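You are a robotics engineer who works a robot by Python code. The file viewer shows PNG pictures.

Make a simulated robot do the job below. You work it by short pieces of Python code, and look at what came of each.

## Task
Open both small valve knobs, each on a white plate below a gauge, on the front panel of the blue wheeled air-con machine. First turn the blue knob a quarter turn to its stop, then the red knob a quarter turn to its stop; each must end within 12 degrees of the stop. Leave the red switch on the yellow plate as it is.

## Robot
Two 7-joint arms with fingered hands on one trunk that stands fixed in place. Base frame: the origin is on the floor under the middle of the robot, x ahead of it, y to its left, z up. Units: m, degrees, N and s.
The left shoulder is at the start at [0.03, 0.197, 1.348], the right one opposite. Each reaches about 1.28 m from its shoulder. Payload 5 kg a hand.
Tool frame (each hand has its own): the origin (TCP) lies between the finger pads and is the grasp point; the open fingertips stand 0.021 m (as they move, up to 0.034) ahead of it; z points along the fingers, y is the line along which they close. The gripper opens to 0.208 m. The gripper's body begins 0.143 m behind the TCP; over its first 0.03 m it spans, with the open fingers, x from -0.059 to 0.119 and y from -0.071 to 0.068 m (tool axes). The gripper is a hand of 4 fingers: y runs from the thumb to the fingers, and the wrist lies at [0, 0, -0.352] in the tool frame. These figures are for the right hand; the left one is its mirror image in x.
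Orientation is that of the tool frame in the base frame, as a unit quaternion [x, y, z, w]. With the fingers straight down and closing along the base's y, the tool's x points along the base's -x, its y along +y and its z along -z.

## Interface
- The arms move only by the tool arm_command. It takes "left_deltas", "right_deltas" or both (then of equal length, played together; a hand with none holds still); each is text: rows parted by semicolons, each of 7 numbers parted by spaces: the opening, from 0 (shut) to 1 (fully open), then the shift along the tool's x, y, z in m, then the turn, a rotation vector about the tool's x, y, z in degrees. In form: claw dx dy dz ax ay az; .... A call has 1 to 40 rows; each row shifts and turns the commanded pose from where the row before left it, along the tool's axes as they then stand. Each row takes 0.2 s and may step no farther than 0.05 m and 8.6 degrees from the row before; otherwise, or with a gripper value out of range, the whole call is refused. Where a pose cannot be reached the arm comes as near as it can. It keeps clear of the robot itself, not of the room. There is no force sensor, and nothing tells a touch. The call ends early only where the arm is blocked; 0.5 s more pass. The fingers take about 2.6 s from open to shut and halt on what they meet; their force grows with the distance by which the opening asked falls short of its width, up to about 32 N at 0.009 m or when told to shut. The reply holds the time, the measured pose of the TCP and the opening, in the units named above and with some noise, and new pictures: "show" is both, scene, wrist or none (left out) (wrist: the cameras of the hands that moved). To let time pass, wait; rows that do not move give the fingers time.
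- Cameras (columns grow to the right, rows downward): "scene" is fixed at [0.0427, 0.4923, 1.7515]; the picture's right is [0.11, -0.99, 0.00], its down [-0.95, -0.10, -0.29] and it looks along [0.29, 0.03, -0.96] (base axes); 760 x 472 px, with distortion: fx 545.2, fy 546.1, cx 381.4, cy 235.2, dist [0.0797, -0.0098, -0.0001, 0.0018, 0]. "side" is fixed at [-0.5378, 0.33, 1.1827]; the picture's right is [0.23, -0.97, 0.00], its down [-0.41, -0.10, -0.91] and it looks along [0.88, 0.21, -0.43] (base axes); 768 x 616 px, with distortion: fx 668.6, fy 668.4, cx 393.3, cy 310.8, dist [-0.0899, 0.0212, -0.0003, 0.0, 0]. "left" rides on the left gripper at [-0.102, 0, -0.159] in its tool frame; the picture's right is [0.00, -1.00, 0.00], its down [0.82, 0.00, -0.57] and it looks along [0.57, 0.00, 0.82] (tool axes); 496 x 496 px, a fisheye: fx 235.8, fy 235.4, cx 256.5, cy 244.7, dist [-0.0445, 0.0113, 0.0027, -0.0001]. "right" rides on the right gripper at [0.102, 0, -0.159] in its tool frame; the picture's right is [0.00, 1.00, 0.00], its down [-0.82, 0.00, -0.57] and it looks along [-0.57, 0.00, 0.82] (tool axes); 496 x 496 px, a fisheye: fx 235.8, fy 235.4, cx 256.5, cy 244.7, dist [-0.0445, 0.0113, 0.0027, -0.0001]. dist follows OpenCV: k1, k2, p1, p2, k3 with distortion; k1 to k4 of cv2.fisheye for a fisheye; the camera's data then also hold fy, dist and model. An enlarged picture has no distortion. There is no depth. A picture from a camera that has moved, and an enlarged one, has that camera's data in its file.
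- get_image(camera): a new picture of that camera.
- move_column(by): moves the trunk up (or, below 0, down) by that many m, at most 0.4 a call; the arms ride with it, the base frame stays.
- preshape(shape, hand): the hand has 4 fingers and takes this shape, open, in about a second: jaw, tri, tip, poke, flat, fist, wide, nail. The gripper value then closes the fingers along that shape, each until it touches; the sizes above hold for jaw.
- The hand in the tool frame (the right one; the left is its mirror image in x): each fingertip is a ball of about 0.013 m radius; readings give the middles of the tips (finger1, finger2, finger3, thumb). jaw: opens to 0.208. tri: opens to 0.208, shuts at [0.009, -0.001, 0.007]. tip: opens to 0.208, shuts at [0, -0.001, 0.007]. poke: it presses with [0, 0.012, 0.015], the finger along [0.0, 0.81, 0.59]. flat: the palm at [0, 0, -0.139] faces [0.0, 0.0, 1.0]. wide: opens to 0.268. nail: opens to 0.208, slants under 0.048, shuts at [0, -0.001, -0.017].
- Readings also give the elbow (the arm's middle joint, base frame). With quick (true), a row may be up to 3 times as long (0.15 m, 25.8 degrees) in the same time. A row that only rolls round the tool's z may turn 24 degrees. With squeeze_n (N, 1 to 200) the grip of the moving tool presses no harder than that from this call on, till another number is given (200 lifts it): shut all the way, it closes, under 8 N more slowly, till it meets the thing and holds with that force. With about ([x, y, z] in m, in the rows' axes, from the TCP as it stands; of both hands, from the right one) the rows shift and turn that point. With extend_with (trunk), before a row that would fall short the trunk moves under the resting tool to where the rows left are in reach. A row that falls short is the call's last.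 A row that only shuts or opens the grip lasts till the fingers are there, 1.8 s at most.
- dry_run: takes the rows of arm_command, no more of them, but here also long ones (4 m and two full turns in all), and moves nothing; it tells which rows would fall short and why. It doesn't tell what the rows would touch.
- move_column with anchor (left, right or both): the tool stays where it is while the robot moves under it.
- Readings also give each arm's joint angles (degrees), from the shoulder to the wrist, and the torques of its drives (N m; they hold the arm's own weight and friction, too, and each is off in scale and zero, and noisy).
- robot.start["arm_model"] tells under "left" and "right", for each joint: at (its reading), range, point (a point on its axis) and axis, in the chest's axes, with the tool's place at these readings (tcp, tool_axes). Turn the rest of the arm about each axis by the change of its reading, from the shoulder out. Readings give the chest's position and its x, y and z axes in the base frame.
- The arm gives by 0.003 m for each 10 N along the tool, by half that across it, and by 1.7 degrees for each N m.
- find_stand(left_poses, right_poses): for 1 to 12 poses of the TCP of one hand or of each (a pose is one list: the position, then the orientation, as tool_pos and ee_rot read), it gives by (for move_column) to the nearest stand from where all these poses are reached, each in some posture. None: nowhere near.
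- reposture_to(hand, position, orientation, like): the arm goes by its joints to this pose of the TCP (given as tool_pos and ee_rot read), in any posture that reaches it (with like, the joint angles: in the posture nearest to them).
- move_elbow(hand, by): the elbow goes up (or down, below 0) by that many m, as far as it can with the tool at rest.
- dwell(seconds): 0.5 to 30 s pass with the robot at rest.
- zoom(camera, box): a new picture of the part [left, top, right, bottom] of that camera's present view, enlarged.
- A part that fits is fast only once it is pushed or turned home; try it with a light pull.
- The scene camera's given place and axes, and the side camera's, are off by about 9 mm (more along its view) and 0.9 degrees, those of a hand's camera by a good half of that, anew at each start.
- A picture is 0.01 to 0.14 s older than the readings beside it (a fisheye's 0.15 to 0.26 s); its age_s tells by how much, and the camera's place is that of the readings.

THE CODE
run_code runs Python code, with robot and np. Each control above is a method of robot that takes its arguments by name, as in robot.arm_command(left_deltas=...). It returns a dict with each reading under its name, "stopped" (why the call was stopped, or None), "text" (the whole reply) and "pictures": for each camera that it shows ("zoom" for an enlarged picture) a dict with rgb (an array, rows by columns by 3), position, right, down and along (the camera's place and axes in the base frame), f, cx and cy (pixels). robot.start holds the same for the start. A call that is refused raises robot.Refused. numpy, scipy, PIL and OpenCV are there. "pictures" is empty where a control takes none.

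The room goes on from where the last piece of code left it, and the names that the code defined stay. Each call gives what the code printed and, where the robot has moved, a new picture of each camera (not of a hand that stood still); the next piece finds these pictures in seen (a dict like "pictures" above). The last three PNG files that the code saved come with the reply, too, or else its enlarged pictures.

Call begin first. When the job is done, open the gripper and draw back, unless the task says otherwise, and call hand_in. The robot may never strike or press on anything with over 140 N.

Request:
begin()

```text
The code runs in /workdir/runs/start0.
t: 0.0
left_tool_pos: [0.5275, 0.7701, 0.8065]
left_ee_rot: [0.0, 1.0, -0.001, -0.001]
left_grip_width: 0.2078
left_shape: jaw
left_fingertips: [[-0.0364, 0.1165, 0.0074], [-0.0001, 0.1168, 0.0092], [0.0364, 0.1166, 0.0075], [0.0004, -0.1197, 0.0063]]
left_joint angles: [43.4, 52.1, -12.0, 76.8, -5.7, 36.2, 44.6]
left_joint torques: [-15.36, -61.07, -2.96, -18.41, -0.3, 0.52, -0.62]
left_elbow: [0.3186, 0.5527, 1.4936]
right_tool_pos: [0.6925, 0.11, 0.875]
right_ee_rot: [0.001, 1.0, -0.001, -0.001]
right_grip_width: 0.208
right_shape: jaw
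right_fingertips: [[0.0369, 0.1166, 0.0091], [-0.0006, 0.1164, 0.0083], [-0.0377, 0.1154, 0.0085], [0.0005, -0.1191, 0.0069]]
right_joint angles: [-20.6, 65.9, -0.1, 85.9, -30.2, 39.4, -44.1]
right_joint torques: [-18.56, -52.4, 8.51, -11.96, 0.11, -0.29, 0.89]
right_elbow: [0.4548, -0.0992, 1.5478]
trunk travel left (down, up): [-0.2, 0.29]
chest position: [0.005, 0.0032, 1.3462]
chest axes: [[1.0, 0.0, -0.0041], [0.0, 1.0, -0.0031], [0.0041, 0.0031, 1.0]]
at 0 s; pictures: scene, right, left, side
```

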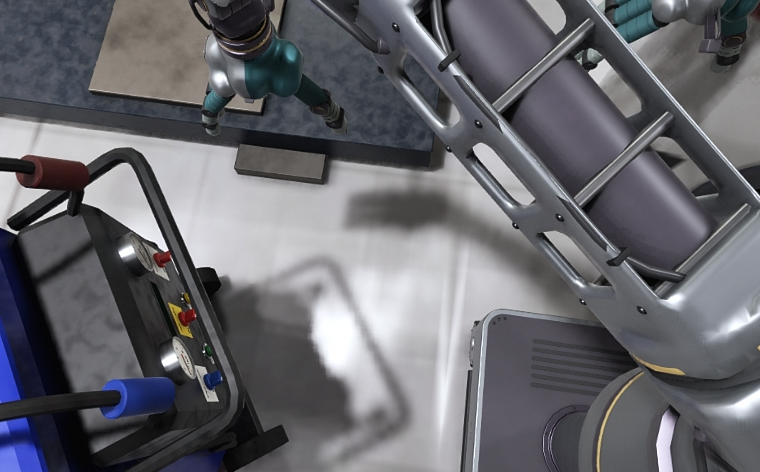

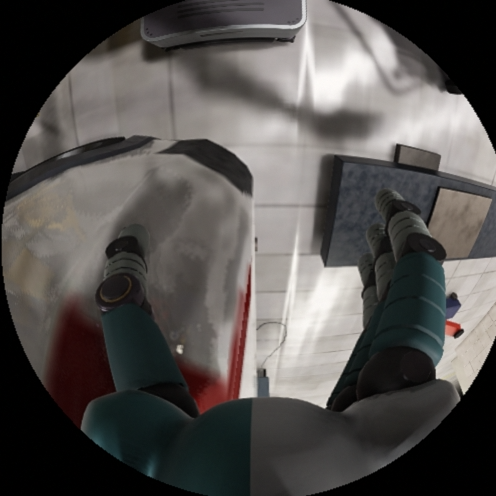

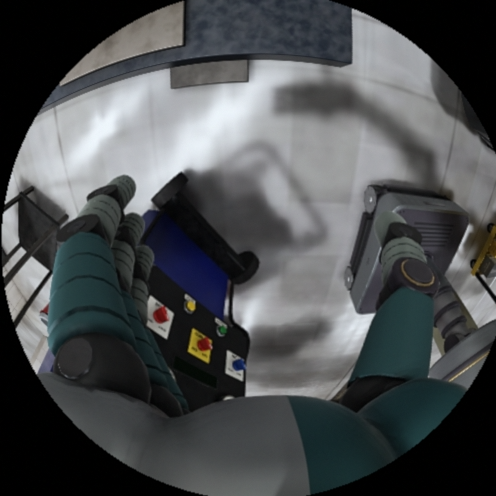

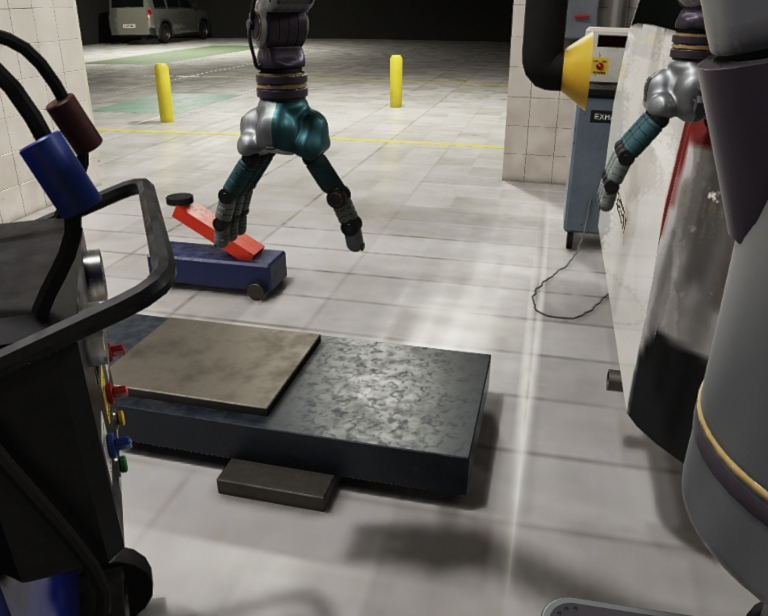

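```python
from PIL import Image
import cv2
print(robot.start.keys())
print(robot.start['arm_model'])
for k,p in robot.start['pictures'].items():
    print(k,{a:(b if a!='rgb' else b.shape) for a,b in p.items()})
z1=robot.zoom(camera='scene',box=[90,210,270,430])
z2=robot.zoom(camera='side',box=[40,230,200,490])
z3=robot.zoom(camera='left',box=[130,270,270,410])
for z in (z1,z2,z3):
    print({a:(b if a!='rgb' else b.shape) for a,b in z['pictures']['zoom'].items()})
```

```text
dict_keys(['stopped', 'text', 't', 'left_tool_pos', 'left_ee_rot', 'left_grip_width', 'left_shape', 'left_fingertips', 'left_joint angles', 'left_joint torques', 'left_elbow', 'right_tool_pos', 'right_ee_rot', 'right_grip_width', 'right_shape', 'right_fingertips', 'right_joint angles', 'right_joint torques', 'right_elbow', 'trunk travel left (down, up)', 'chest position', 'chest axes', 'pictures', 'arm_model'])
{'left': {'at': [43.41, 52.1, -11.97, 76.78, -5.72, 36.22, 44.59], 'range': [[-129.0, 129.0], [-84.0, 118.0], [-147.0, 147.0], [2.0, 147.0], [-164.0, 164.0], [-115.0, 115.0], [-172.0, 172.0]], 'point': [[0.0252, 0.1321, -0.165], [0.0245, 0.1926, 0.0024], [0.1065, 0.2958, 0.0592], [0.3108, 0.5481, 0.1522], [0.3913, 0.6356, 0.0646], [0.5176, 0.7632, -0.1761], [0.5181, 0.7636, -0.2461]], 'axis': [[-0.0038, 0.34, 0.9404], [-0.6862, 0.6832, -0.2498], [-0.5716, -0.7188, -0.3956], [-0.7646, 0.6416, -0.061], [-0.4206, -0.4249, 0.8016], [-0.7121, 0.702, -0.0015], [-0.0072, -0.0052, 1.0]], 'slides': [False, False, False, False, False, False, False], 'tcp': [0.5201, 0.7651, -0.5283], 'tool_axes': [[-1.0, 0.0, -0.0072], [0.0, 1.0, 0.0052], [0.0072, 0.0052, -1.0]]}, 'right': {'at': [-20.57, 65.85, -0.08, 85.85, -30.17, 39.39, -44.15], 'range': [[-129.0, 129.0], [-84.0, 118.0], [-147.0, 147.0], [2.0, 147.0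], [-164.0, 164.0], [-115.0, 115.0], [-172.0, 172.0]], 'point': [[0.0252, -0.1395, -0.1658], [0.0245, -0.2011, 0.0012], [0.1468, -0.1782, 0.0727], [0.4489, -0.1055, 0.2049], [0.5475, -0.0351, 0.1204], [0.6819, 0.1029, -0.11], [0.6824, 0.1032, -0.18]], 'axis': [[0.0038, 0.3458, -0.9383], [-0.3527, 0.8785, 0.3224], [0.8523, 0.1594, 0.4982], [-0.3521, 0.8791, 0.3212], [0.4475, 0.4595, -0.7672], [-0.7176, 0.6965, -0.0014], [0.0071, 0.0054, -1.0]], 'slides': [False, False, False, False, False, False, False], 'tcp': [0.6844, 0.1048, -0.4622], 'tool_axes': [[-1.0, -0.0001, -0.0071], [-0.0001, 1.0, 0.0054], [0.0071, 0.0054, -1.0]]}}
scene {'position': array([0.0427, 0.4923, 1.7515]), 'right': array([ 0.1075, -0.9942,  0.    ]), 'down': array([-0.9521, -0.1029, -0.2879]), 'along': array([ 0.2862,  0.0309, -0.9577]), 'f': 545.2, 'cx': 381.4, 'cy': 235.2, 'fy': 546.1, 'dist': array([ 0.0797, -0.0098, -0.0001,  0.0018,  0.    ]), 'model': 'radial', 'age_s': 0.101, 'rgb': (472, 760, 3)}
right {'position': array([0.5914, 0.111 , 1.0363]), 'right': array([4.8e-03, 1.0e+00, 1.0e-04]), 'down': array([ 0.8214, -0.0039,  0.5704]), 'along': array([ 0.5704, -0.0027, -0.8214]), 'f': 235.8, 'cx': 256.5, 'cy': 244.7, 'fy': 235.4, 'dist': array([-0.0445,  0.0113,  0.0027, -0.0001]), 'model': 'fisheye', 'age_s': 0.195, 'rgb': (496, 496, 3)}
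left {'position': array([0.6291, 0.771 , 0.9663]), 'right': array([ 0.0054, -1.    ,  0.002 ]), 'down': array([-0.8198, -0.0033,  0.5726]), 'along': array([-0.5725, -0.0047, -0.8198]), 'f': 235.8, 'cx': 256.5, 'cy': 244.7, 'fy': 235.4, 'dist': array([-0.0445,  0.0113,  0.0027, -0.0001]), 'model': 'fisheye', 'age_s': 0.174, 'rgb': (496, 496, 3)}
side {'position': array([-0.5378,  0.33  ,  1.1827]), 'right': array([ 0.2287, -0.9735,  0.    ]), 'down': array([-0.4139, -0.0972, -0.9051]), 'along': array([ 0.8811,  0.207 , -0.4252]), 'f': 668.6, 'cx': 393.3, 'cy': 310.8, 'fy': 668.4, 'dist': array([-0.0899,  0.0212, -0.0003,  0.    ,  0.    ]), 'model': 'radial', 'age_s': 0.082, 'rgb': (616, 768, 3)}
{'position': array([0.0427, 0.4923, 1.7515]), 'right': array([ 0.1075, -0.9942,  0.    ]), 'down': array([-0.9521, -0.1029, -0.2879]), 'along': array([ 0.2862,  0.0309, -0.9577]), 'f': 1186.2, 'cx': 811.0, 'cy': 54.5, 'age_s': 0.101, 'rgb': (473, 760, 3)}
{'position': array([-0.5378,  0.33  ,  1.1827]), 'right': array([ 0.2287, -0.9735,  0.    ]), 'down': array([-0.4139, -0.0972, -0.9051]), 'along': array([ 0.8811,  0.207 , -0.4252]), 'f': 1533.3, 'cx': 954.9, 'cy': 189.9, 'age_s': 0.082, 'rgb': (614, 768, 3)}
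{'position': array([0.6291, 0.771 , 0.9663]), 'right': array([ 0.0054, -1.    ,  0.002 ]), 'down': array([-0.8198, -0.0033,  0.5726]), 'along': array([-0.5725, -0.0047, -0.8198]), 'f': 544.2, 'cx': 440.3, 'cy': -58.8, 'age_s': 0.174, 'rgb': (496, 496, 3)}
at 0 s; pictures: 002_zoom.png, 003_zoom.png, 004_zoom.png
```

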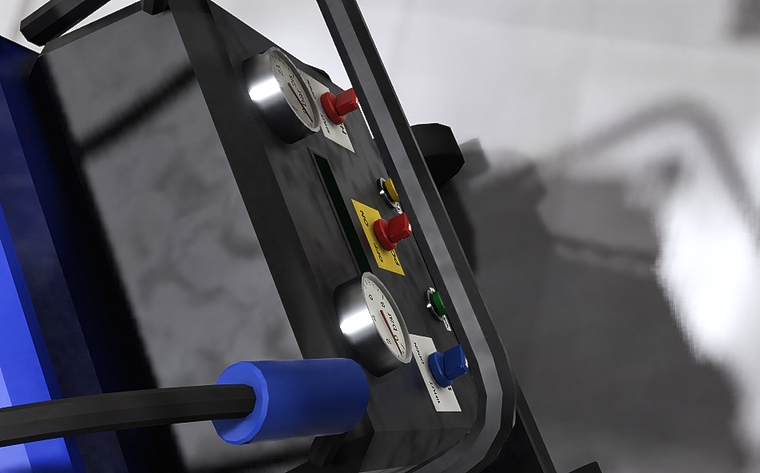

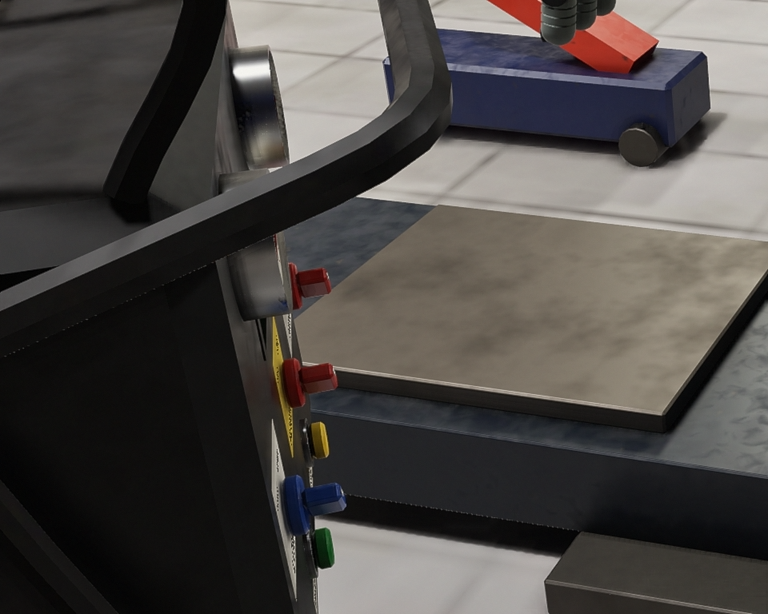

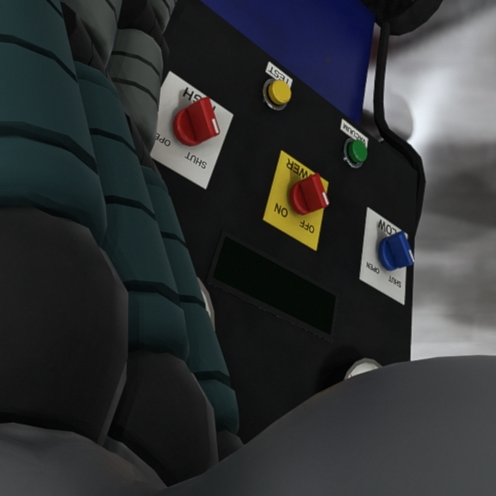

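```python
from scipy.spatial.transform import Rotation as R
np.set_printoptions(precision=4,suppress=True,linewidth=160)
def ray(p,uv):
    u,v=uv
    fy=p.get('fy',p['f'])
    if 'dist' in p and p['dist'] is not None:
        K=np.array([[p['f'],0,p['cx']],[0,fy,p['cy']],[0,0,1.]])
        pts=np.array([[[u,v]]],float)
        if p.get('model')=='fisheye':
            xy=cv2.fisheye.undistortPoints(pts,K,np.array(p['dist'],float))[0,0]
        else:
            xy=cv2.undistortPoints(pts,K,np.array(p['dist'],float))[0,0]
    else:
        xy=np.array([(u-p['cx'])/p['f'],(v-p['cy'])/fy])
    d=xy[0]*np.array(p['right'])+xy[1]*np.array(p['down'])+np.array(p['along'])
    return np.array(p['position']),d/np.linalg.norm(d)
def proj(p,X):
    X=np.atleast_2d(X)-np.array(p['position'])
    C=np.stack([X@p['right'],X@p['down'],X@p['along']],1)
    fy=p.get('fy',p['f'])
    K=np.array([[p['f'],0,p['cx']],[0,fy,p['cy']],[0,0,1.]])
    if 'dist' in p:
        if p.get('model')=='fisheye':
            return cv2.fisheye.projectPoints(C[None],np.zeros(3),np.zeros(3),K,np.array(p['dist'],float))[0][0]
        return cv2.projectPoints(C,np.zeros(3),np.zeros(3),K,np.array(p['dist'],float))[0][:,0]
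    return np.stack([C[:,0]/C[:,2]*p['f']+p['cx'],C[:,1]/C[:,2]*fy+p['cy']],1)
def tri(obs):
    A=np.zeros((3,3));b=np.zeros(3);rs=[]
    for p,uv in obs:
        o,d=ray(p,uv);M=np.eye(3)-np.outer(d,d);A+=M;b+=M@o;rs.append((o,M))
    X=np.linalg.solve(A,b)
    return X,np.array([np.linalg.norm(M@(X-o)) for o,M in rs])
P1,P2,P3=[z['pictures']['zoom'] for z in (z1,z2,z3)]
for n,a,b,c in [('blue',(461,358),(341,497),(404,250)),('sw',(405,225),(333,377),(318,192)),('red',(352,100),(326,281),(208,117)),
  ('yel',(392,190),(324,439),(280,92)),('grn',(438,304),(328,547),(358,151))]:
    print(n,tri([(P1,a),(P2,b),(P3,c)]),tri([(P1,a),(P3,c)]))
S=robot.start['pictures']
print('bar corner',tri([(S['scene'],(128,155)),(S['side'],(143,185))]))
print('blue coupler',tri([(S['scene'],(115,398)),(S['side'],(42,145))]))
print('red coupler',tri([(S['scene'],(27,171)),(S['side'],(61,103))]))
# plate corners
for n,a,c in [('yel a',(352,199),(263,220)),('yel b',(379,266),(317,250)),('yel c',(405,275),(328,183)),('yel d',(379,210),(282,151)),
 ('low a',(410,335),(360,280)),('low b',(437,410),(405,304)),('low c',(461,411),(409,233)),('low d',(433,337),(367,207))]:
    print(n,tri([(P1,a),(P3,c)]))
```

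```text
blue (array([0.0485, 0.8037, 0.6853]), array([0.0064, 0.0051, 0.0038])) (array([0.0537, 0.8016, 0.691 ]), array([0.0029, 0.0029]))
sw (array([0.1564, 0.8782, 0.6849]), array([0.0083, 0.0063, 0.0047])) (array([0.1623, 0.8744, 0.6921]), array([0.004, 0.004]))
red (array([0.2646, 0.9528, 0.6849]), array([0.0101, 0.0077, 0.0049])) (array([0.2709, 0.9464, 0.6938]), array([0.0043, 0.0043]))
yel (array([0.1972, 0.9264, 0.6046]), array([0.0088, 0.0067, 0.004 ])) (array([0.2032, 0.9213, 0.6135]), array([0.0034, 0.0034]))
grn (array([0.0963, 0.8582, 0.6042]), array([0.006 , 0.005 , 0.0025])) (array([0.1011, 0.8553, 0.6098]), array([0.002, 0.002]))
bar corner (array([0.3825, 0.9529, 0.9164]), array([0.0042, 0.0042]))
blue coupler (array([0.0129, 0.8114, 1.0584]), array([0.0022, 0.0022]))
red coupler (array([0.286 , 1.0012, 1.0571]), array([0.0048, 0.0048]))
yel a (array([0.1762, 0.913 , 0.725 ]), array([0.0037, 0.0037]))
yel b (array([0.1216, 0.8764, 0.7236]), array([0.0023, 0.0023]))
yel c (array([0.1211, 0.8763, 0.6587]), array([0.0033, 0.0033]))
yel d (array([0.177 , 0.9122, 0.6606]), array([0.0037, 0.0037]))
low a (array([0.0674, 0.8399, 0.7246]), array([0.0043, 0.0043]))
low b (array([0.0101, 0.8021, 0.7237]), array([0.001, 0.001]))
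low c (array([0.0093, 0.8017, 0.6521]), array([0.0006, 0.0006]))
low d (array([0.0695, 0.8414, 0.6546]), array([0.0035, 0.0035]))
at 0 s; pictures: none, as the robot has not moved
```

```python
from scipy.optimize import least_squares
AM=robot.start['arm_model']['left']
last=robot.start
def fk(q,st=None):
    st=st or last
    Rm=np.eye(3);t=np.zeros(3);pts=[]
    for i in range(7):
        p=np.array(AM['point'][i]);ax=np.array(AM['axis'][i]);ax=ax/np.linalg.norm(ax)
        pts.append(Rm@p+t)
        Ri=R.from_rotvec(ax*np.radians(q[i]-AM['at'][i])).as_matrix()
        t=Rm@(p-Ri@p)+t;Rm=Rm@Ri
    C=np.array(st['chest axes']).T;c=np.array(st['chest position'])
    return C@(Rm@np.array(AM['tcp'])+t)+c, C@Rm@np.array(AM['tool_axes']).T, np.array([C@p+c for p in pts])
print(fk(last['left_joint angles']))
lo,hi=np.array(AM['range']).T
def ik(p,Rm,q0,w=1e-4):
    def f(q):
        a,b,_=fk(q)
        return np.r_[(a-p),0.3*R.from_matrix(b@Rm.T).as_rotvec(),w*np.radians(q-q0)*10]
    s=least_squares(f,np.clip(q0,lo+1,hi-1),bounds=(lo,hi))
    return s.x,np.linalg.norm(s.fun[:6])
th=np.radians(34.6)
def frame(th):
    return np.array([np.cos(th),np.sin(th),0]),np.array([-np.sin(th),np.cos(th),0])
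U,A=frame(th);UP=np.array([0,0,1.])
def toolR(roll,A=A):
    x=-UP;x=x-A*(x@A);x/=np.linalg.norm(x)
    M=np.stack([x,np.cross(A,x),A],1)
    return M@R.from_euler('z',roll,degrees=True).as_matrix()
KB=np.array([0.050,0.803,0.687]);KR=np.array([0.267,0.950,0.687])
q0=np.array(last['left_joint angles'])
for n,K in(('mid',(KB+KR)/2),('b',KB),('r',KR)):
  for back in (0.18,0):
    for roll in (-45,0,45):
        q,e=ik(K-A*back,toolR(roll),q0)
        print(n,back,roll,q.round(0),round(e,4),fk(q)[2][3])
poses=[list(K-A*b)+list(R.from_matrix(toolR(r)).as_quat()) for K in (KB,KR) for b in (0,0.15) for r in (-45,0,45)]
print(robot.find_stand(left_poses=poses)['text'])
```

```text
(array([0.5227, 0.7667, 0.8133]), array([[-1.    , -0.0005,  0.003 ],
       [-0.0005,  1.    ,  0.0022],
       [-0.003 ,  0.0022, -1.    ]]), array([[0.0295, 0.1348, 1.1807],
       [0.0295, 0.1958, 1.3479],
       [0.1118, 0.2992, 1.4041],
       [0.3165, 0.5517, 1.4954],
       [0.3965, 0.639 , 1.4072],
       [0.5217, 0.7658, 1.1655],
       [0.5219, 0.766 , 1.0955]]))
mid 0.18 -45 [  45.  100.   -2.   64.   78. -102.  131.] 0.0 [0.3557 0.4628 1.1174]
mid 0.18 0 [  43.  100.   -5.   64.   81. -100.   86.] 0.0 [0.3646 0.4536 1.1199]
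mid 0.18 45 [ 42. 100.  -6.  64.  83. -98.  41.] 0.0 [0.3696 0.4482 1.121 ]
mid 0 -45 [ 61.  96.  -0.  61.  62. -96. 126.] 0.0 [0.259  0.5496 1.1178]
mid 0 0 [ 57.  97.  -7.  61.  69. -92.  83.] 0.0 [0.2833 0.5349 1.1212]
mid 0 45 [ 54.  97. -11.  61.  73. -90.  39.] 0.0 [0.2964 0.5252 1.1219]
b 0.18 -45 [ 35. 102. -16.  81.  95. -90. 149.] 0.0 [0.4008 0.4051 1.1262]
b 0.18 0 [ 36. 101. -15.  81.  94. -91. 104.] 0.0 [0.3975 0.4107 1.126 ]
b 0.18 45 [ 36. 101. -15.  81.  93. -92.  59.] 0.0 [0.3952 0.4143 1.1258]
b 0 -45 [ 55.  96. -14.  79.  73. -91. 146.] 0.0 [0.288  0.5361 1.1284]
b 0 0 [ 52.  97. -19.  79.  78. -87. 102.] 0.0 [0.31   0.5169 1.1266]
b 0 45 [ 50.  98. -21.  79.  80. -85.  58.] 0.0 [0.3209 0.5059 1.1249]
r 0.18 -45 [  51.  111.   22.   31.   49. -104.  104.] 0.0 [0.3165 0.4306 1.0425]
r 0.18 0 [  49.  110.   17.   31.   54. -102.   60.] 0.0 [0.3225 0.4278 1.046 ]
r 0.18 45 [  48.  110.   13.   31.   59. -101.   15.] 0.0 [0.327  0.4251 1.0484]
r 0 -45 [ 61. 110.  21.  23.  42. -91. 100.] 0.0 [0.2536 0.4795 1.0315]
r 0 0 [ 60. 110.  17.  23.  46. -90.  55.] 0.0 [0.2568 0.4786 1.033 ]
r 0 45 [ 60. 109.  14.  23.  50. -89.  11.] 0.0 [0.2596 0.4776 1.0341]
by: -0.2
at 0 s; pictures: scene, side
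```

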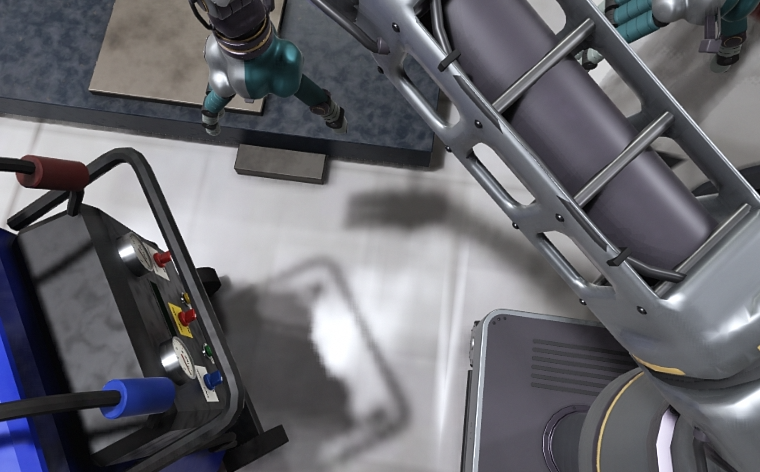

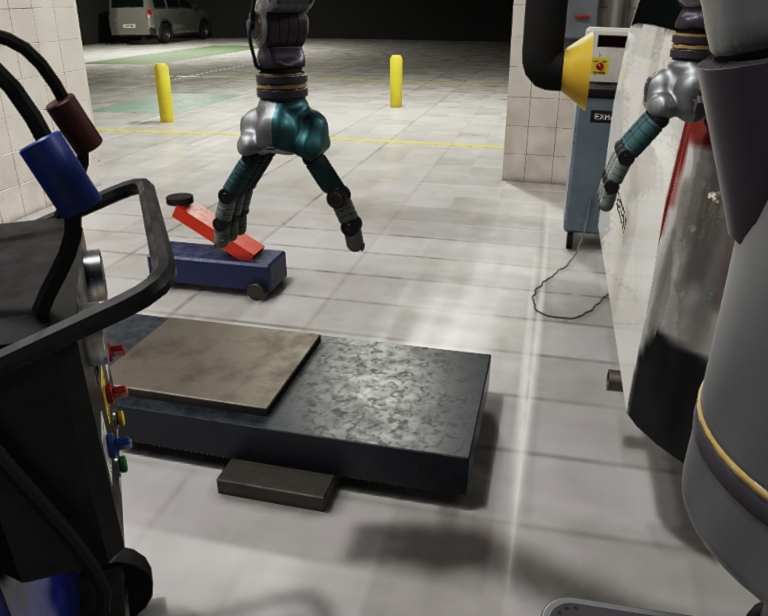

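```python
r=robot.move_column(by=-0.18,anchor='both');print(r['text']);last=r
def cur(st=None):
    st=st or last
    return np.array(st['left_tool_pos']),R.from_quat(st['left_ee_rot']).as_matrix()
def rows_to(p0,R0,p1,R1,g,step=0.04,astep=7,n=None):
    rv=R.from_matrix(R0.T@R1).as_rotvec()
    n=n or max(1,int(np.ceil(max(np.linalg.norm(p1-p0)/step,np.degrees(np.linalg.norm(rv))/astep))))
    out=[];Rc=R0.copy()
    for i in range(n):
        d=Rc.T@((p1-p0)/n)
        out.append([g,*d,*np.degrees(rv/n)])
        Rc=Rc@R.from_rotvec(rv/n).as_matrix()
    return out
def txt(rows): return '; '.join(' '.join('%.5f'%v for v in r) for r in rows)
p0,R0=cur()
PV=(KB+KR)/2-A*0.2
rows=rows_to(p0,R0,PV,toolR(0),1)
print(len(rows),PV)
print(robot.dry_run(left_deltas=txt(rows))['text'])
q=np.array(last['left_joint angles']);p=p0.copy();Rc=R0.copy()
for rw in rows:
    p=p+Rc@np.array(rw[1:4]);Rc=Rc@R.from_rotvec(rw[4:],degrees=True).as_matrix()
    q,e=ik(p,Rc,q);J=fk(q)[2]
    print(p,q.round(0),round(e,4),J[3],J[5])
```

```text
t: 3.4
left_tool_pos: [0.5262, 0.7697, 0.8064]
left_ee_rot: [0.0, 1.0, -0.001, -0.001]
left_grip_width: 0.2078
left_shape: jaw
left_fingertips: [[-0.0364, 0.1165, 0.0074], [-0.0001, 0.1168, 0.0092], [0.0364, 0.1166, 0.0075], [0.0004, -0.1197, 0.0063]]
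left_joint angles: [38.8, 36.8, -13.3, 81.5, -7.0, 47.3, 45.6]
left_joint torques: [-13.77, -57.43, -1.29, -21.19, -0.26, 0.54, -0.67]
left_elbow: [0.2733, 0.5138, 1.4338]
right_tool_pos: [0.692, 0.11, 0.8755]
right_ee_rot: [0.001, 1.0, -0.001, -0.001]
right_grip_width: 0.208
right_shape: jaw
right_fingertips: [[0.0369, 0.1166, 0.0091], [-0.0006, 0.1164, 0.0083], [-0.0377, 0.1154, 0.0085], [0.0005, -0.1191, 0.0069]]
right_joint angles: [-22.7, 52.0, 3.6, 87.0, -26.5, 53.0, -46.5]
right_joint torques: [-18.15, -48.79, 9.54, -14.6, 0.06, -0.45, 0.87]
right_elbow: [0.3987, -0.1358, 1.4679]
trunk travel left (down, up): [-0.02, 0.47]
chest position: [0.0042, 0.0034, 1.166]
chest axes: [[1.0, 0.0, -0.0038], [0.0, 1.0, -0.0029], [0.0038, 0.0029, 1.0]]
21 [0.2721 0.7119 0.687 ]
every row is in reach
left fingertips at the last pose, as now bent (base frame): [[0.171, 0.652, 0.726], [0.171, 0.652, 0.689], [0.171, 0.652, 0.652], [0.367, 0.785, 0.69]]
[0.5141 0.7669 0.8007] [ 36.  35. -16.  88.  -8.  38.  52.] 0.0 [0.2706 0.5028 1.4473] [0.5015 0.7396 1.1516]
[0.502  0.7642 0.795 ] [ 32.  33. -21.  96. -10.  29.  58.] 0.0 [0.271  0.4855 1.4649] [0.4783 0.7081 1.1419]
[0.4899 0.7614 0.7893] [ 26.  33. -28. 102. -11.  19.  66.] 0.0 [0.2812 0.4636 1.4767] [0.4576 0.6763 1.1296]
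[0.4778 0.7587 0.7837] [ 18.  34. -38. 108. -10.  10.  72.] 0.0 [0.303  0.4353 1.4813] [0.4396 0.6445 1.1147]
[0.4657 0.7559 0.778 ] [ 11.  37. -46. 113.  -6.   1.  76.] 0.0 [0.3324 0.4031 1.4771] [0.4242 0.6132 1.0973]
[0.4536 0.7532 0.7723] [  5.  42. -52. 118.  -1.  -6.  80.] 0.0 [0.3635 0.371  1.4645] [0.4115 0.5827 1.0776]
[0.4415 0.7504 0.7666] [  1.  47. -56. 121.   6. -13.  83.] 0.0 [0.3935 0.3405 1.445 ] [0.4015 0.5535 1.0559]
[0.4294 0.7477 0.7609] [ -2.  52. -58. 124.  13. -19.  86.] 0.0 [0.4213 0.3112 1.4195] [0.3943 0.5259 1.0323]
[0.4173 0.7449 0.7552] [ -4.  58. -59. 126.  20. -24.  90.] 0.0 [0.4463 0.2819 1.3891] [0.3897 0.5002 1.007 ]
[0.4052 0.7422 0.7495] [ -6.  63. -60. 126.  28. -27.  93.] 0.0 [0.4678 0.252  1.3544] [0.3876 0.4768 0.9805]
[0.3931 0.7394 0.7439] [ -8.  69. -60. 126.  37. -29.  96.] 0.0 [0.4848 0.2209 1.3164] [0.3879 0.4559 0.9528]
[0.381  0.7367 0.7382] [-10.  75. -59. 126.  47. -29.  97.] 0.0 [0.4967 0.1891 1.2761] [0.3905 0.4379 0.9245]
[0.3689 0.7339 0.7325] [-11.  81. -59. 124.  59. -28.  97.] 0.0 [0.5029 0.1585 1.2352] [0.395  0.4228 0.8956]
[0.3568 0.7311 0.7268] [-12.  86. -59. 122.  73. -29.  93.] 0.0 [0.5045 0.1385 1.2012] [0.4014 0.411  0.8667]
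[0.3447 0.7284 0.7211] [-11.  88. -56. 119.  86. -32.  88.] 0.0 [0.5056 0.14   1.1824] [0.4092 0.4025 0.838 ]
[0.3326 0.7256 0.7154] [ -9.  89. -53. 115.  96. -38.  84.] 0.0 [0.507  0.1512 1.1681] [0.4184 0.3973 0.8098]
[0.3205 0.7229 0.7097] [ -7.  90. -51. 111. 104. -43.  82.] 0.0 [0.5078 0.1645 1.1527] [0.4285 0.3956 0.7824]
[0.3084 0.7201 0.7041] [ -5.  91. -49. 107. 110. -48.  81.] 0.0 [0.5077 0.1784 1.1359] [0.4392 0.3973 0.7561]
[0.2963 0.7174 0.6984] [ -2.  92. -48. 103. 116. -53.  81.] 0.0 [0.5066 0.1929 1.1183] [0.4503 0.4023 0.7313]
[0.2842 0.7146 0.6927] [  0.  94. -47.  98. 121. -58.  81.] 0.0 [0.5042 0.2079 1.1005] [0.4613 0.4106 0.7082]
[0.2721 0.7119 0.687 ] [  3.  95. -47.  94. 126. -63.  82.] 0.0 [0.5007 0.2237 1.0829] [0.4721 0.422  0.687 ]
at 3 s; pictures: scene, side
```

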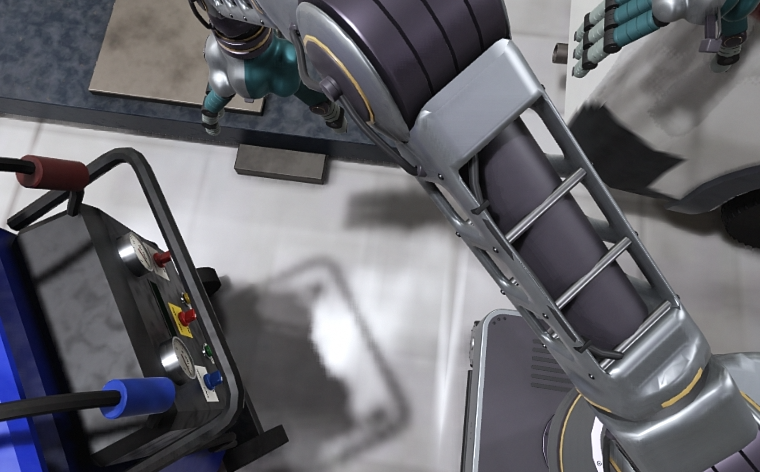

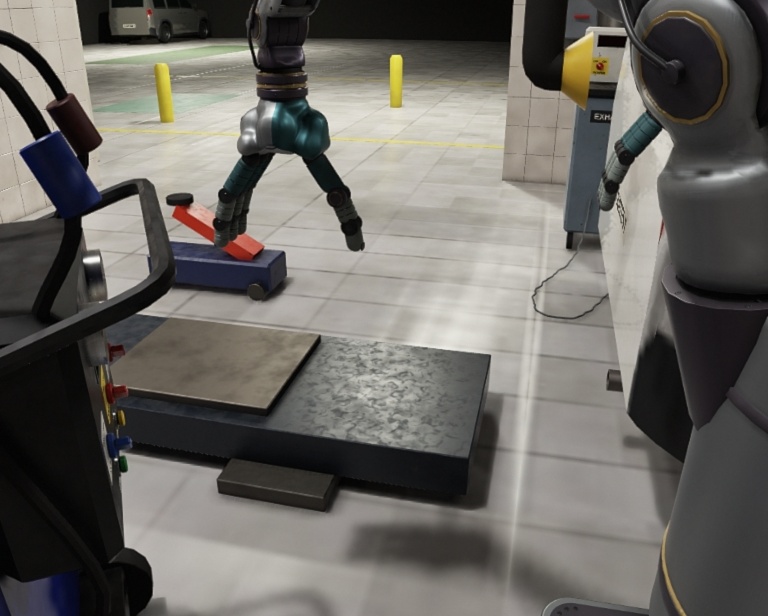

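```python
def show(r,keys=('t','left_tool_pos','left_ee_rot','left_grip_width','left_fingertips','left_joint angles','left_joint torques','left_elbow','right_tool_pos','stopped')):
    for k in keys: print(k,r.get(k))
def goto(p1,R1,g,step=0.04,astep=7,n=None,**kw):
    global last
    p0,R0=cur()
    r=robot.arm_command(left_deltas=txt(rows_to(p0,R0,np.array(p1),R1,g,step,astep,n)),**kw);last=r
    return r
for rw in rows: rw[0]=0.7
r=robot.arm_command(left_deltas=txt(rows[:11]));last=r;show(r)
```

```text
t 6.8
left_tool_pos [0.3936, 0.7394, 0.7462]
left_ee_rot [-0.4, 0.797, 0.399, 0.211]
left_grip_width 0.145
left_fingertips [[-0.0376, 0.0852, 0.0094], [-0.0001, 0.085, 0.0087], [0.0371, 0.0851, 0.0092], [-0.0002, -0.0884, 0.0063]]
left_joint angles [-11.0, 72.8, -63.4, 127.7, 30.7, -26.7, 105.5]
left_joint torques [-16.44, -38.49, -20.5, -3.89, 1.23, -2.07, -0.73]
left_elbow [0.4936, 0.1912, 1.3003]
right_tool_pos [0.692, 0.11, 0.875]
stopped None
at 7 s; pictures: scene, left, side
```

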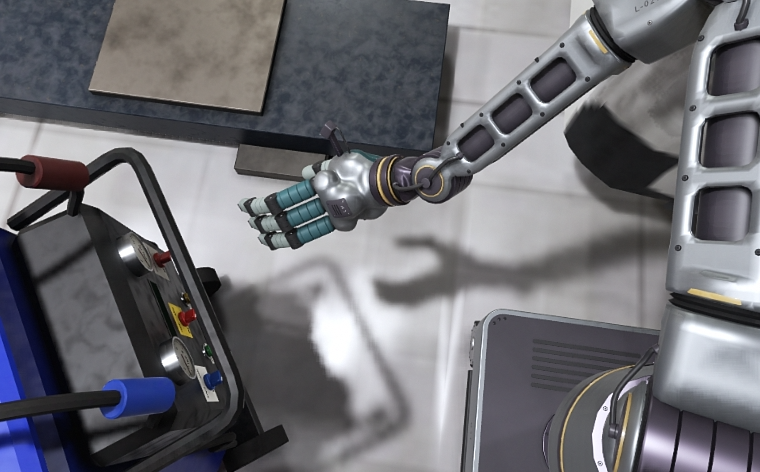

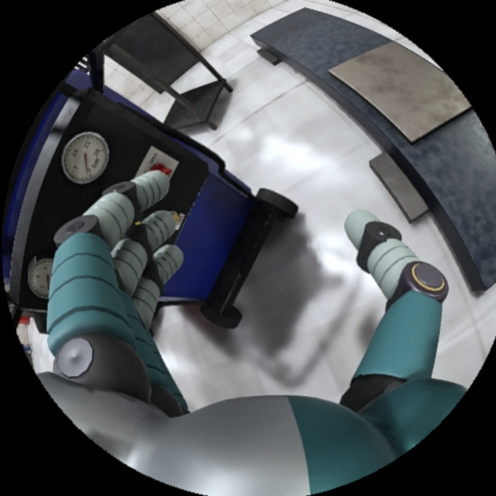

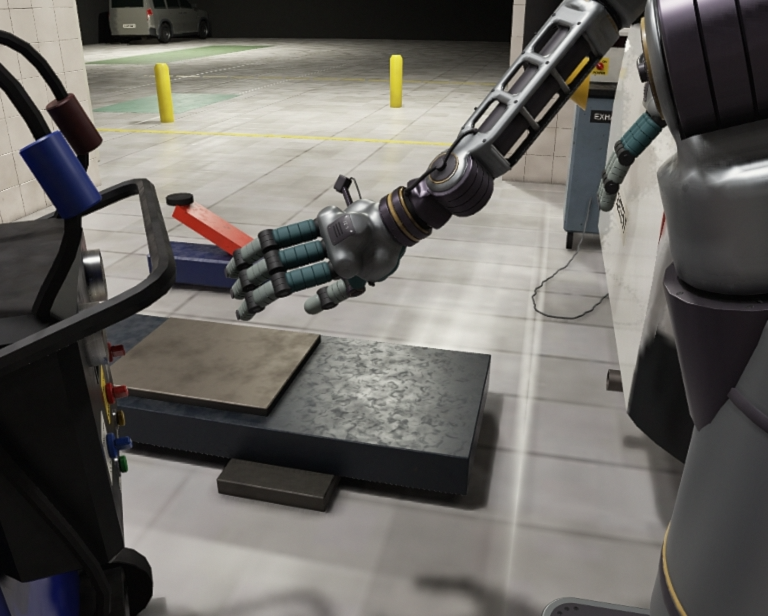

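```python
r=goto(PV,toolR(0),1.0);show(r)
zA=robot.zoom(camera='left',box=[140,70,380,310])
```

```text
t 9.3
left_tool_pos [0.2699, 0.7112, 0.6882]
left_ee_rot [-0.626, 0.329, 0.627, 0.329]
left_grip_width 0.2075
left_fingertips [[-0.0375, 0.1177, 0.0089], [0.0004, 0.1163, 0.0085], [0.0371, 0.117, 0.008], [-0.0007, -0.1195, 0.0056]]
left_joint angles [-1.0, 98.2, -51.4, 95.4, 132.1, -58.2, 79.2]
left_joint torques [-16.0, -43.85, -20.39, 1.1, -1.09, -4.54, -0.97]
left_elbow [0.4995, 0.1898, 1.0673]
right_tool_pos [0.6921, 0.1097, 0.8751]
stopped None
at 9 s; pictures: scene, left, side, 013_zoom.png
```

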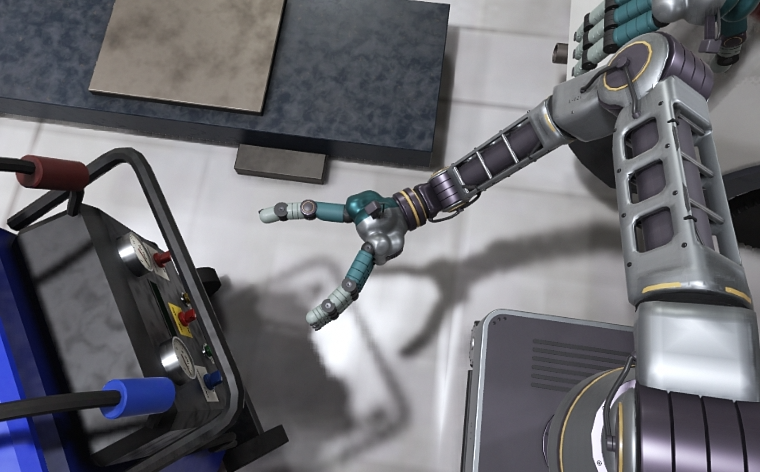

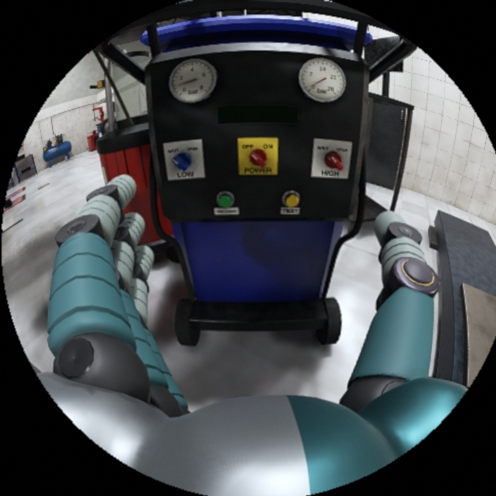

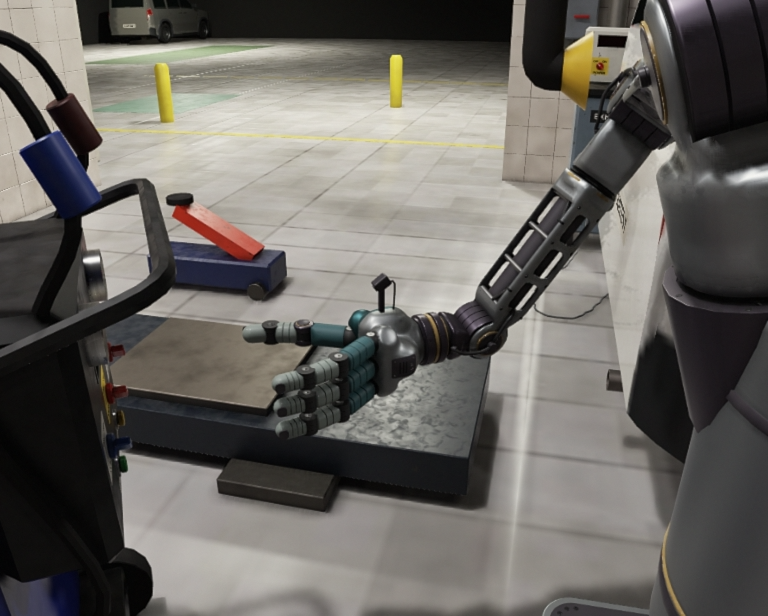

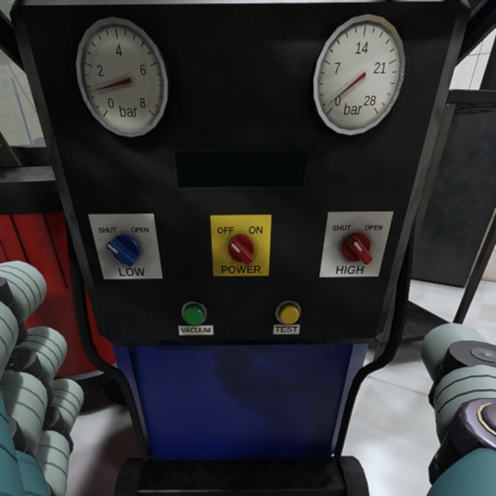

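```python
views={}
def snap(name,pt,half=45):
    im=robot.get_image(camera='left');p=im['pictures']['left']
    u,v=proj(p,pt)[0]
    z=robot.zoom(camera='left',box=[int(u-half),int(v-half),int(u+half),int(v+half)])
    views[name]=dict(z=z['pictures']['zoom'],full=p,st=im)
    return z
snap('mid_b',KB);snap('mid_r',KR)
r=robot.preshape(shape='tip',hand='left');last=r;show(r)
r=goto(KB-A*0.09,toolR(0),0.5);show(r)
snap('b0',KB)
```

```text
t 10.2
left_tool_pos [0.2701, 0.7116, 0.688]
left_ee_rot [-0.625, 0.33, 0.627, 0.329]
left_grip_width 0.2075
left_fingertips [[-0.0369, 0.1618, -0.0183], [0.0004, 0.1163, 0.0085], [0.0365, 0.1629, -0.0178], [-0.0007, -0.1195, 0.0056]]
left_joint angles [-1.0, 98.2, -51.4, 95.5, 131.9, -58.0, 79.3]
left_joint torques [-15.85, -43.15, -19.72, 0.82, -1.15, -4.55, -0.79]
left_elbow [0.502, 0.1885, 1.0659]
right_tool_pos [0.692, 0.11, 0.8748]
stopped None
t 11.9
left_tool_pos [0.1019, 0.7272, 0.6871]
left_ee_rot [-0.624, 0.33, 0.627, 0.329]
left_grip_width 0.1193
left_fingertips [[-0.0368, 0.1635, -0.0199], [0.0005, 0.0661, 0.0087], [0.0366, 0.1643, -0.0205], [-0.0005, -0.0807, 0.0064]]
left_joint angles [1.3, 105.7, -54.0, 110.2, 123.3, -42.5, 98.6]
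left_joint torques [-13.76, -35.44, -19.19, 7.27, 0.16, -4.78, -0.81]
left_elbow [0.482, 0.1921, 1.0102]
right_tool_pos [0.6922, 0.1098, 0.8747]
stopped None
at 12 s; pictures: scene, left, side, 016_zoom.png, 018_zoom.png, 022_zoom.png
```

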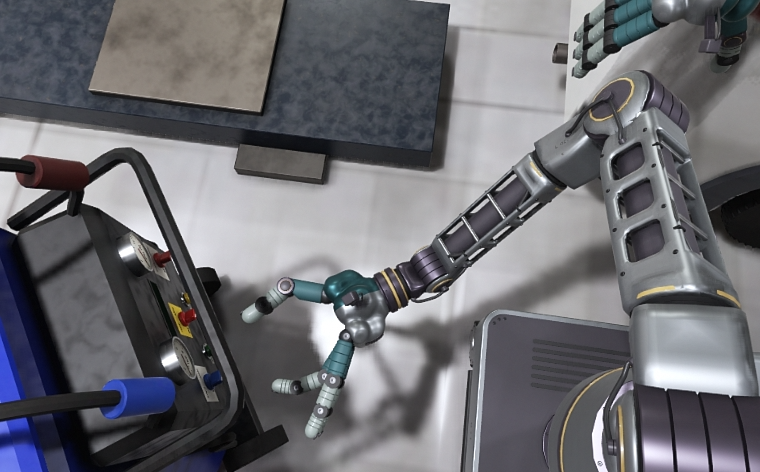

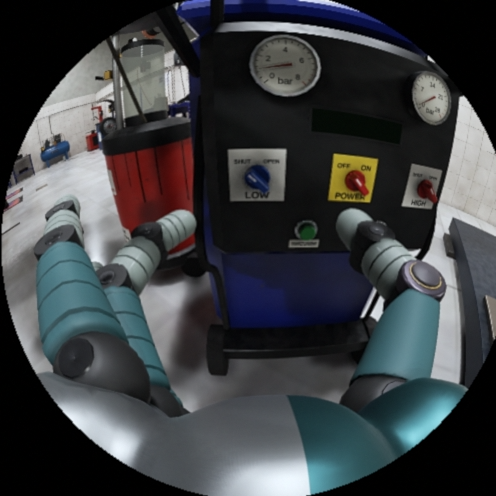

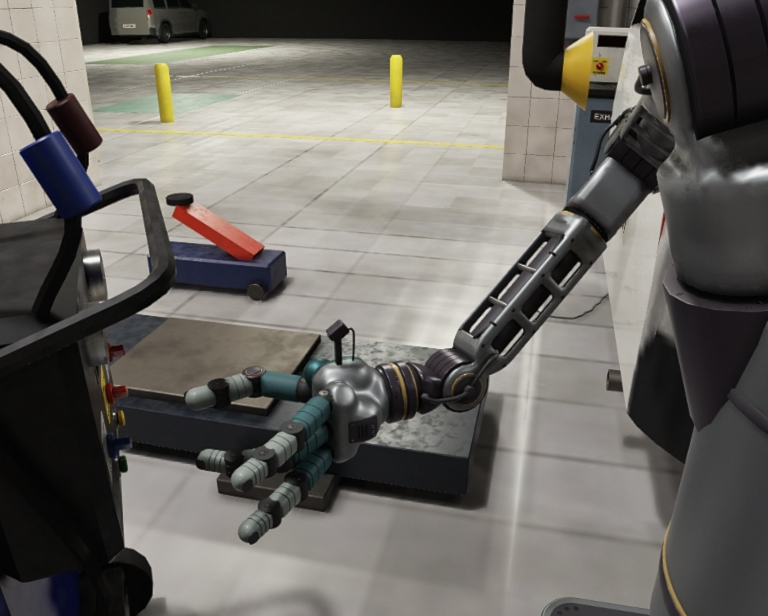

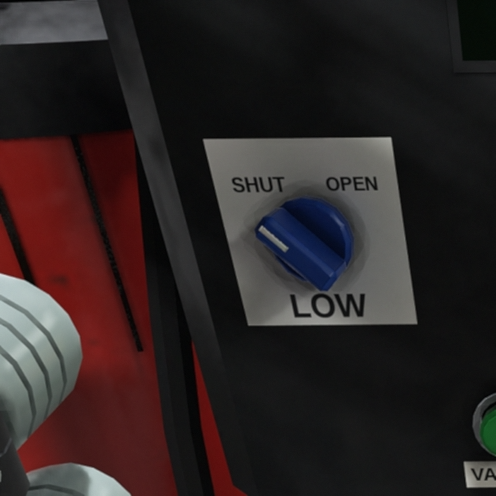

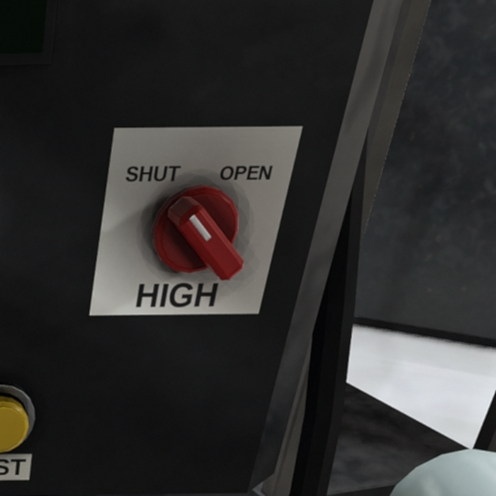

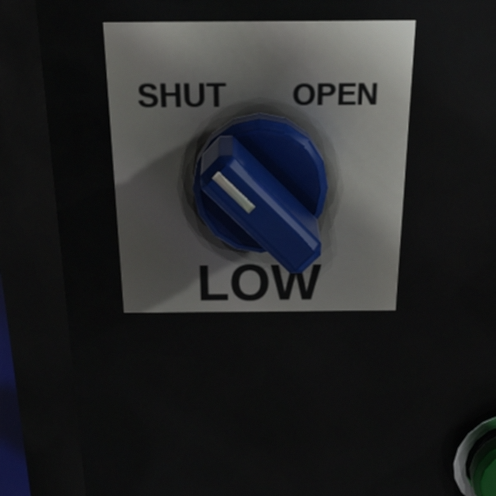

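```python
r=goto(KB-A*0.07,toolR(45),0.5);show(r);robot.dwell(seconds=0.5)
snap('b+45',KB,50)
r=goto(KB-A*0.07,toolR(-45),0.5);show(r);robot.dwell(seconds=0.5)
snap('b-45',KB,50)
```

```text
t 14.2
left_tool_pos [0.0886, 0.7467, 0.6862]
left_ee_rot [-0.453, 0.542, 0.705, 0.063]
left_grip_width 0.104
left_fingertips [[-0.0368, 0.1635, -0.0199], [0.0005, 0.0642, 0.008], [0.0368, 0.1641, -0.0186], [0.0007, -0.0675, 0.0068]]
left_joint angles [8.4, 99.7, -50.4, 109.6, 112.6, -48.8, 60.0]
left_joint torques [-14.54, -37.09, -19.61, 7.49, 0.91, -4.55, -0.82]
left_elbow [0.4873, 0.2534, 1.0324]
right_tool_pos [0.692, 0.1098, 0.8748]
stopped None
t 17.7
left_tool_pos [0.0907, 0.7439, 0.6878]
left_ee_rot [0.706, -0.061, -0.448, -0.545]
left_grip_width 0.104
left_fingertips [[-0.0368, 0.1635, -0.0199], [0.0005, 0.0642, 0.008], [0.0368, 0.1641, -0.0186], [0.0007, -0.0675, 0.0068]]
left_joint angles [1.6, 108.3, -57.0, 110.1, 124.8, -38.5, 143.5]
left_joint torques [-13.19, -35.39, -20.15, 9.08, 0.15, -4.69, -0.9]
left_elbow [0.4738, 0.1853, 0.9919]
right_tool_pos [0.692, 0.1098, 0.8749]
stopped None
at 18 s; pictures: scene, left, side, 027_zoom.png, 031_zoom.png
```

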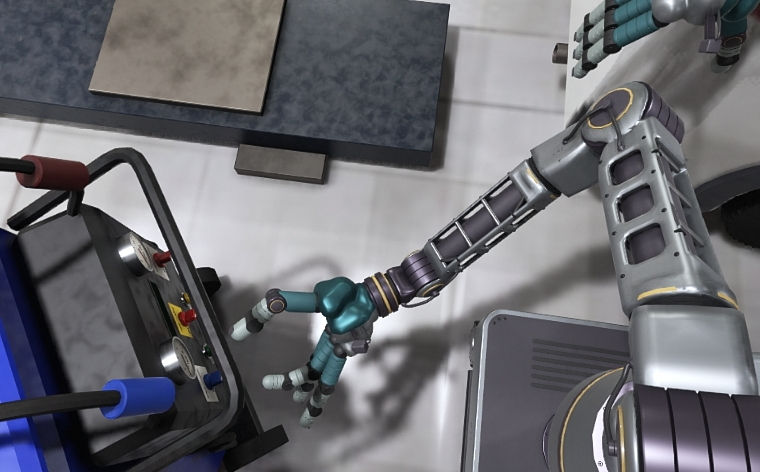

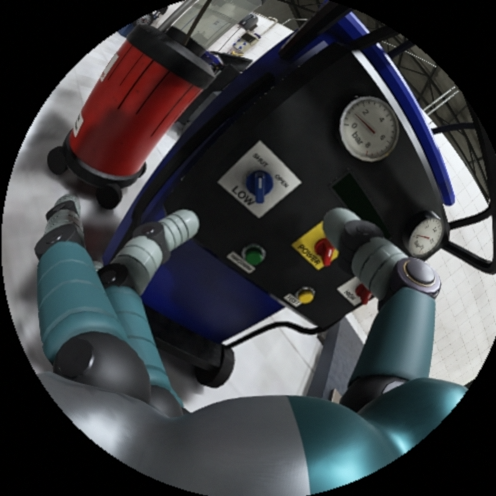

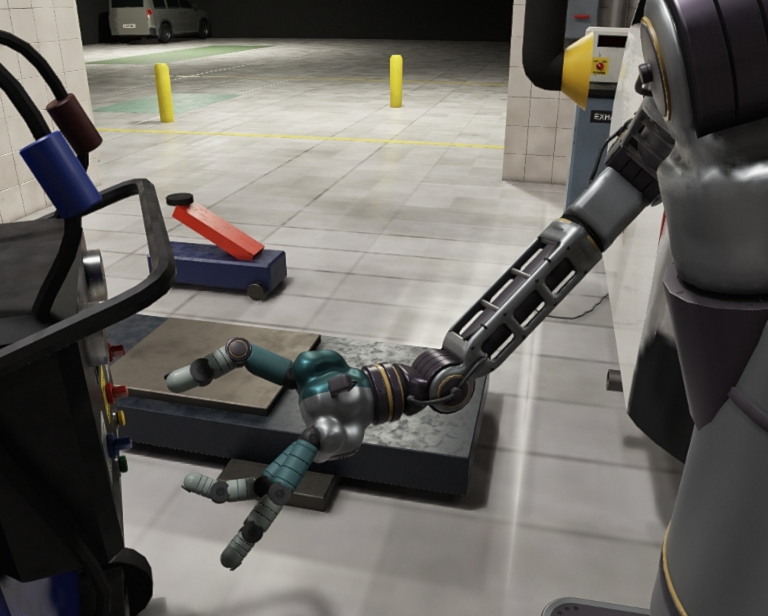

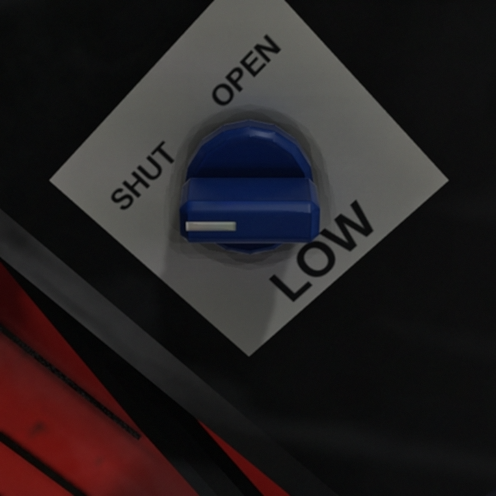

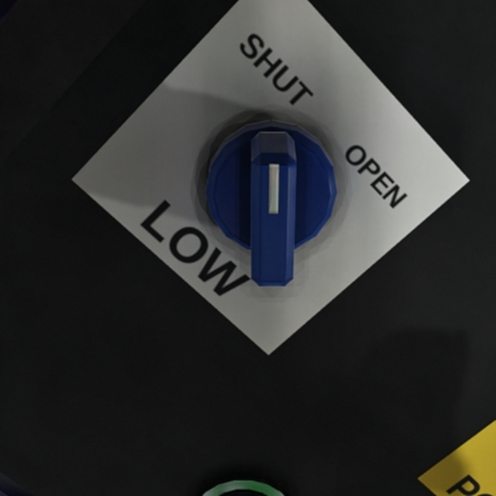

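```python
r=goto(KB-A*0.10,toolR(-45),0.5)
r=goto(KR-A*0.10,toolR(-45),0.5);
r=goto(KR-A*0.07,toolR(-45),0.5);show(r);robot.dwell(seconds=0.5)
snap('r-45',KR,58)
r=goto(KR-A*0.07,toolR(0),0.5);robot.dwell(seconds=0.5)
snap('r0',KR,58)
r=goto(KR-A*0.07,toolR(45),0.5);show(r);robot.dwell(seconds=0.5)
snap('r+45',KR,58)
```

```text
t 21.8
left_tool_pos [0.3054, 0.8954, 0.6871]
left_ee_rot [0.704, -0.063, -0.453, -0.544]
left_grip_width 0.1041
left_fingertips [[-0.0368, 0.1635, -0.0199], [0.0005, 0.0642, 0.008], [0.0371, 0.1642, -0.0204], [0.0007, -0.0675, 0.0068]]
left_joint angles [16.4, 96.5, -58.6, 74.3, 127.4, -58.6, 112.9]
left_joint torques [-15.82, -50.76, -22.11, -3.79, -2.1, -4.37, -0.82]
left_elbow [0.4751, 0.3327, 1.0389]
right_tool_pos [0.6916, 0.1085, 0.8772]
stopped None
t 26.4
left_tool_pos [0.3076, 0.8941, 0.6876]
left_ee_rot [-0.453, 0.541, 0.705, 0.063]
left_grip_width 0.1041
left_fingertips [[-0.0368, 0.1635, -0.0199], [0.0005, 0.0642, 0.008], [0.0371, 0.1642, -0.0204], [0.0007, -0.0675, 0.0068]]
left_joint angles [21.0, 90.3, -47.8, 74.1, 114.7, -66.0, 27.7]
left_joint torques [-16.66, -51.73, -18.48, -7.05, -1.46, -4.54, -0.8]
left_elbow [0.4649, 0.3769, 1.0724]
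right_tool_pos [0.6916, 0.1092, 0.8751]
stopped None
at 27 s; pictures: scene, left, side, 038_zoom.png, 042_zoom.png, 046_zoom.png
```

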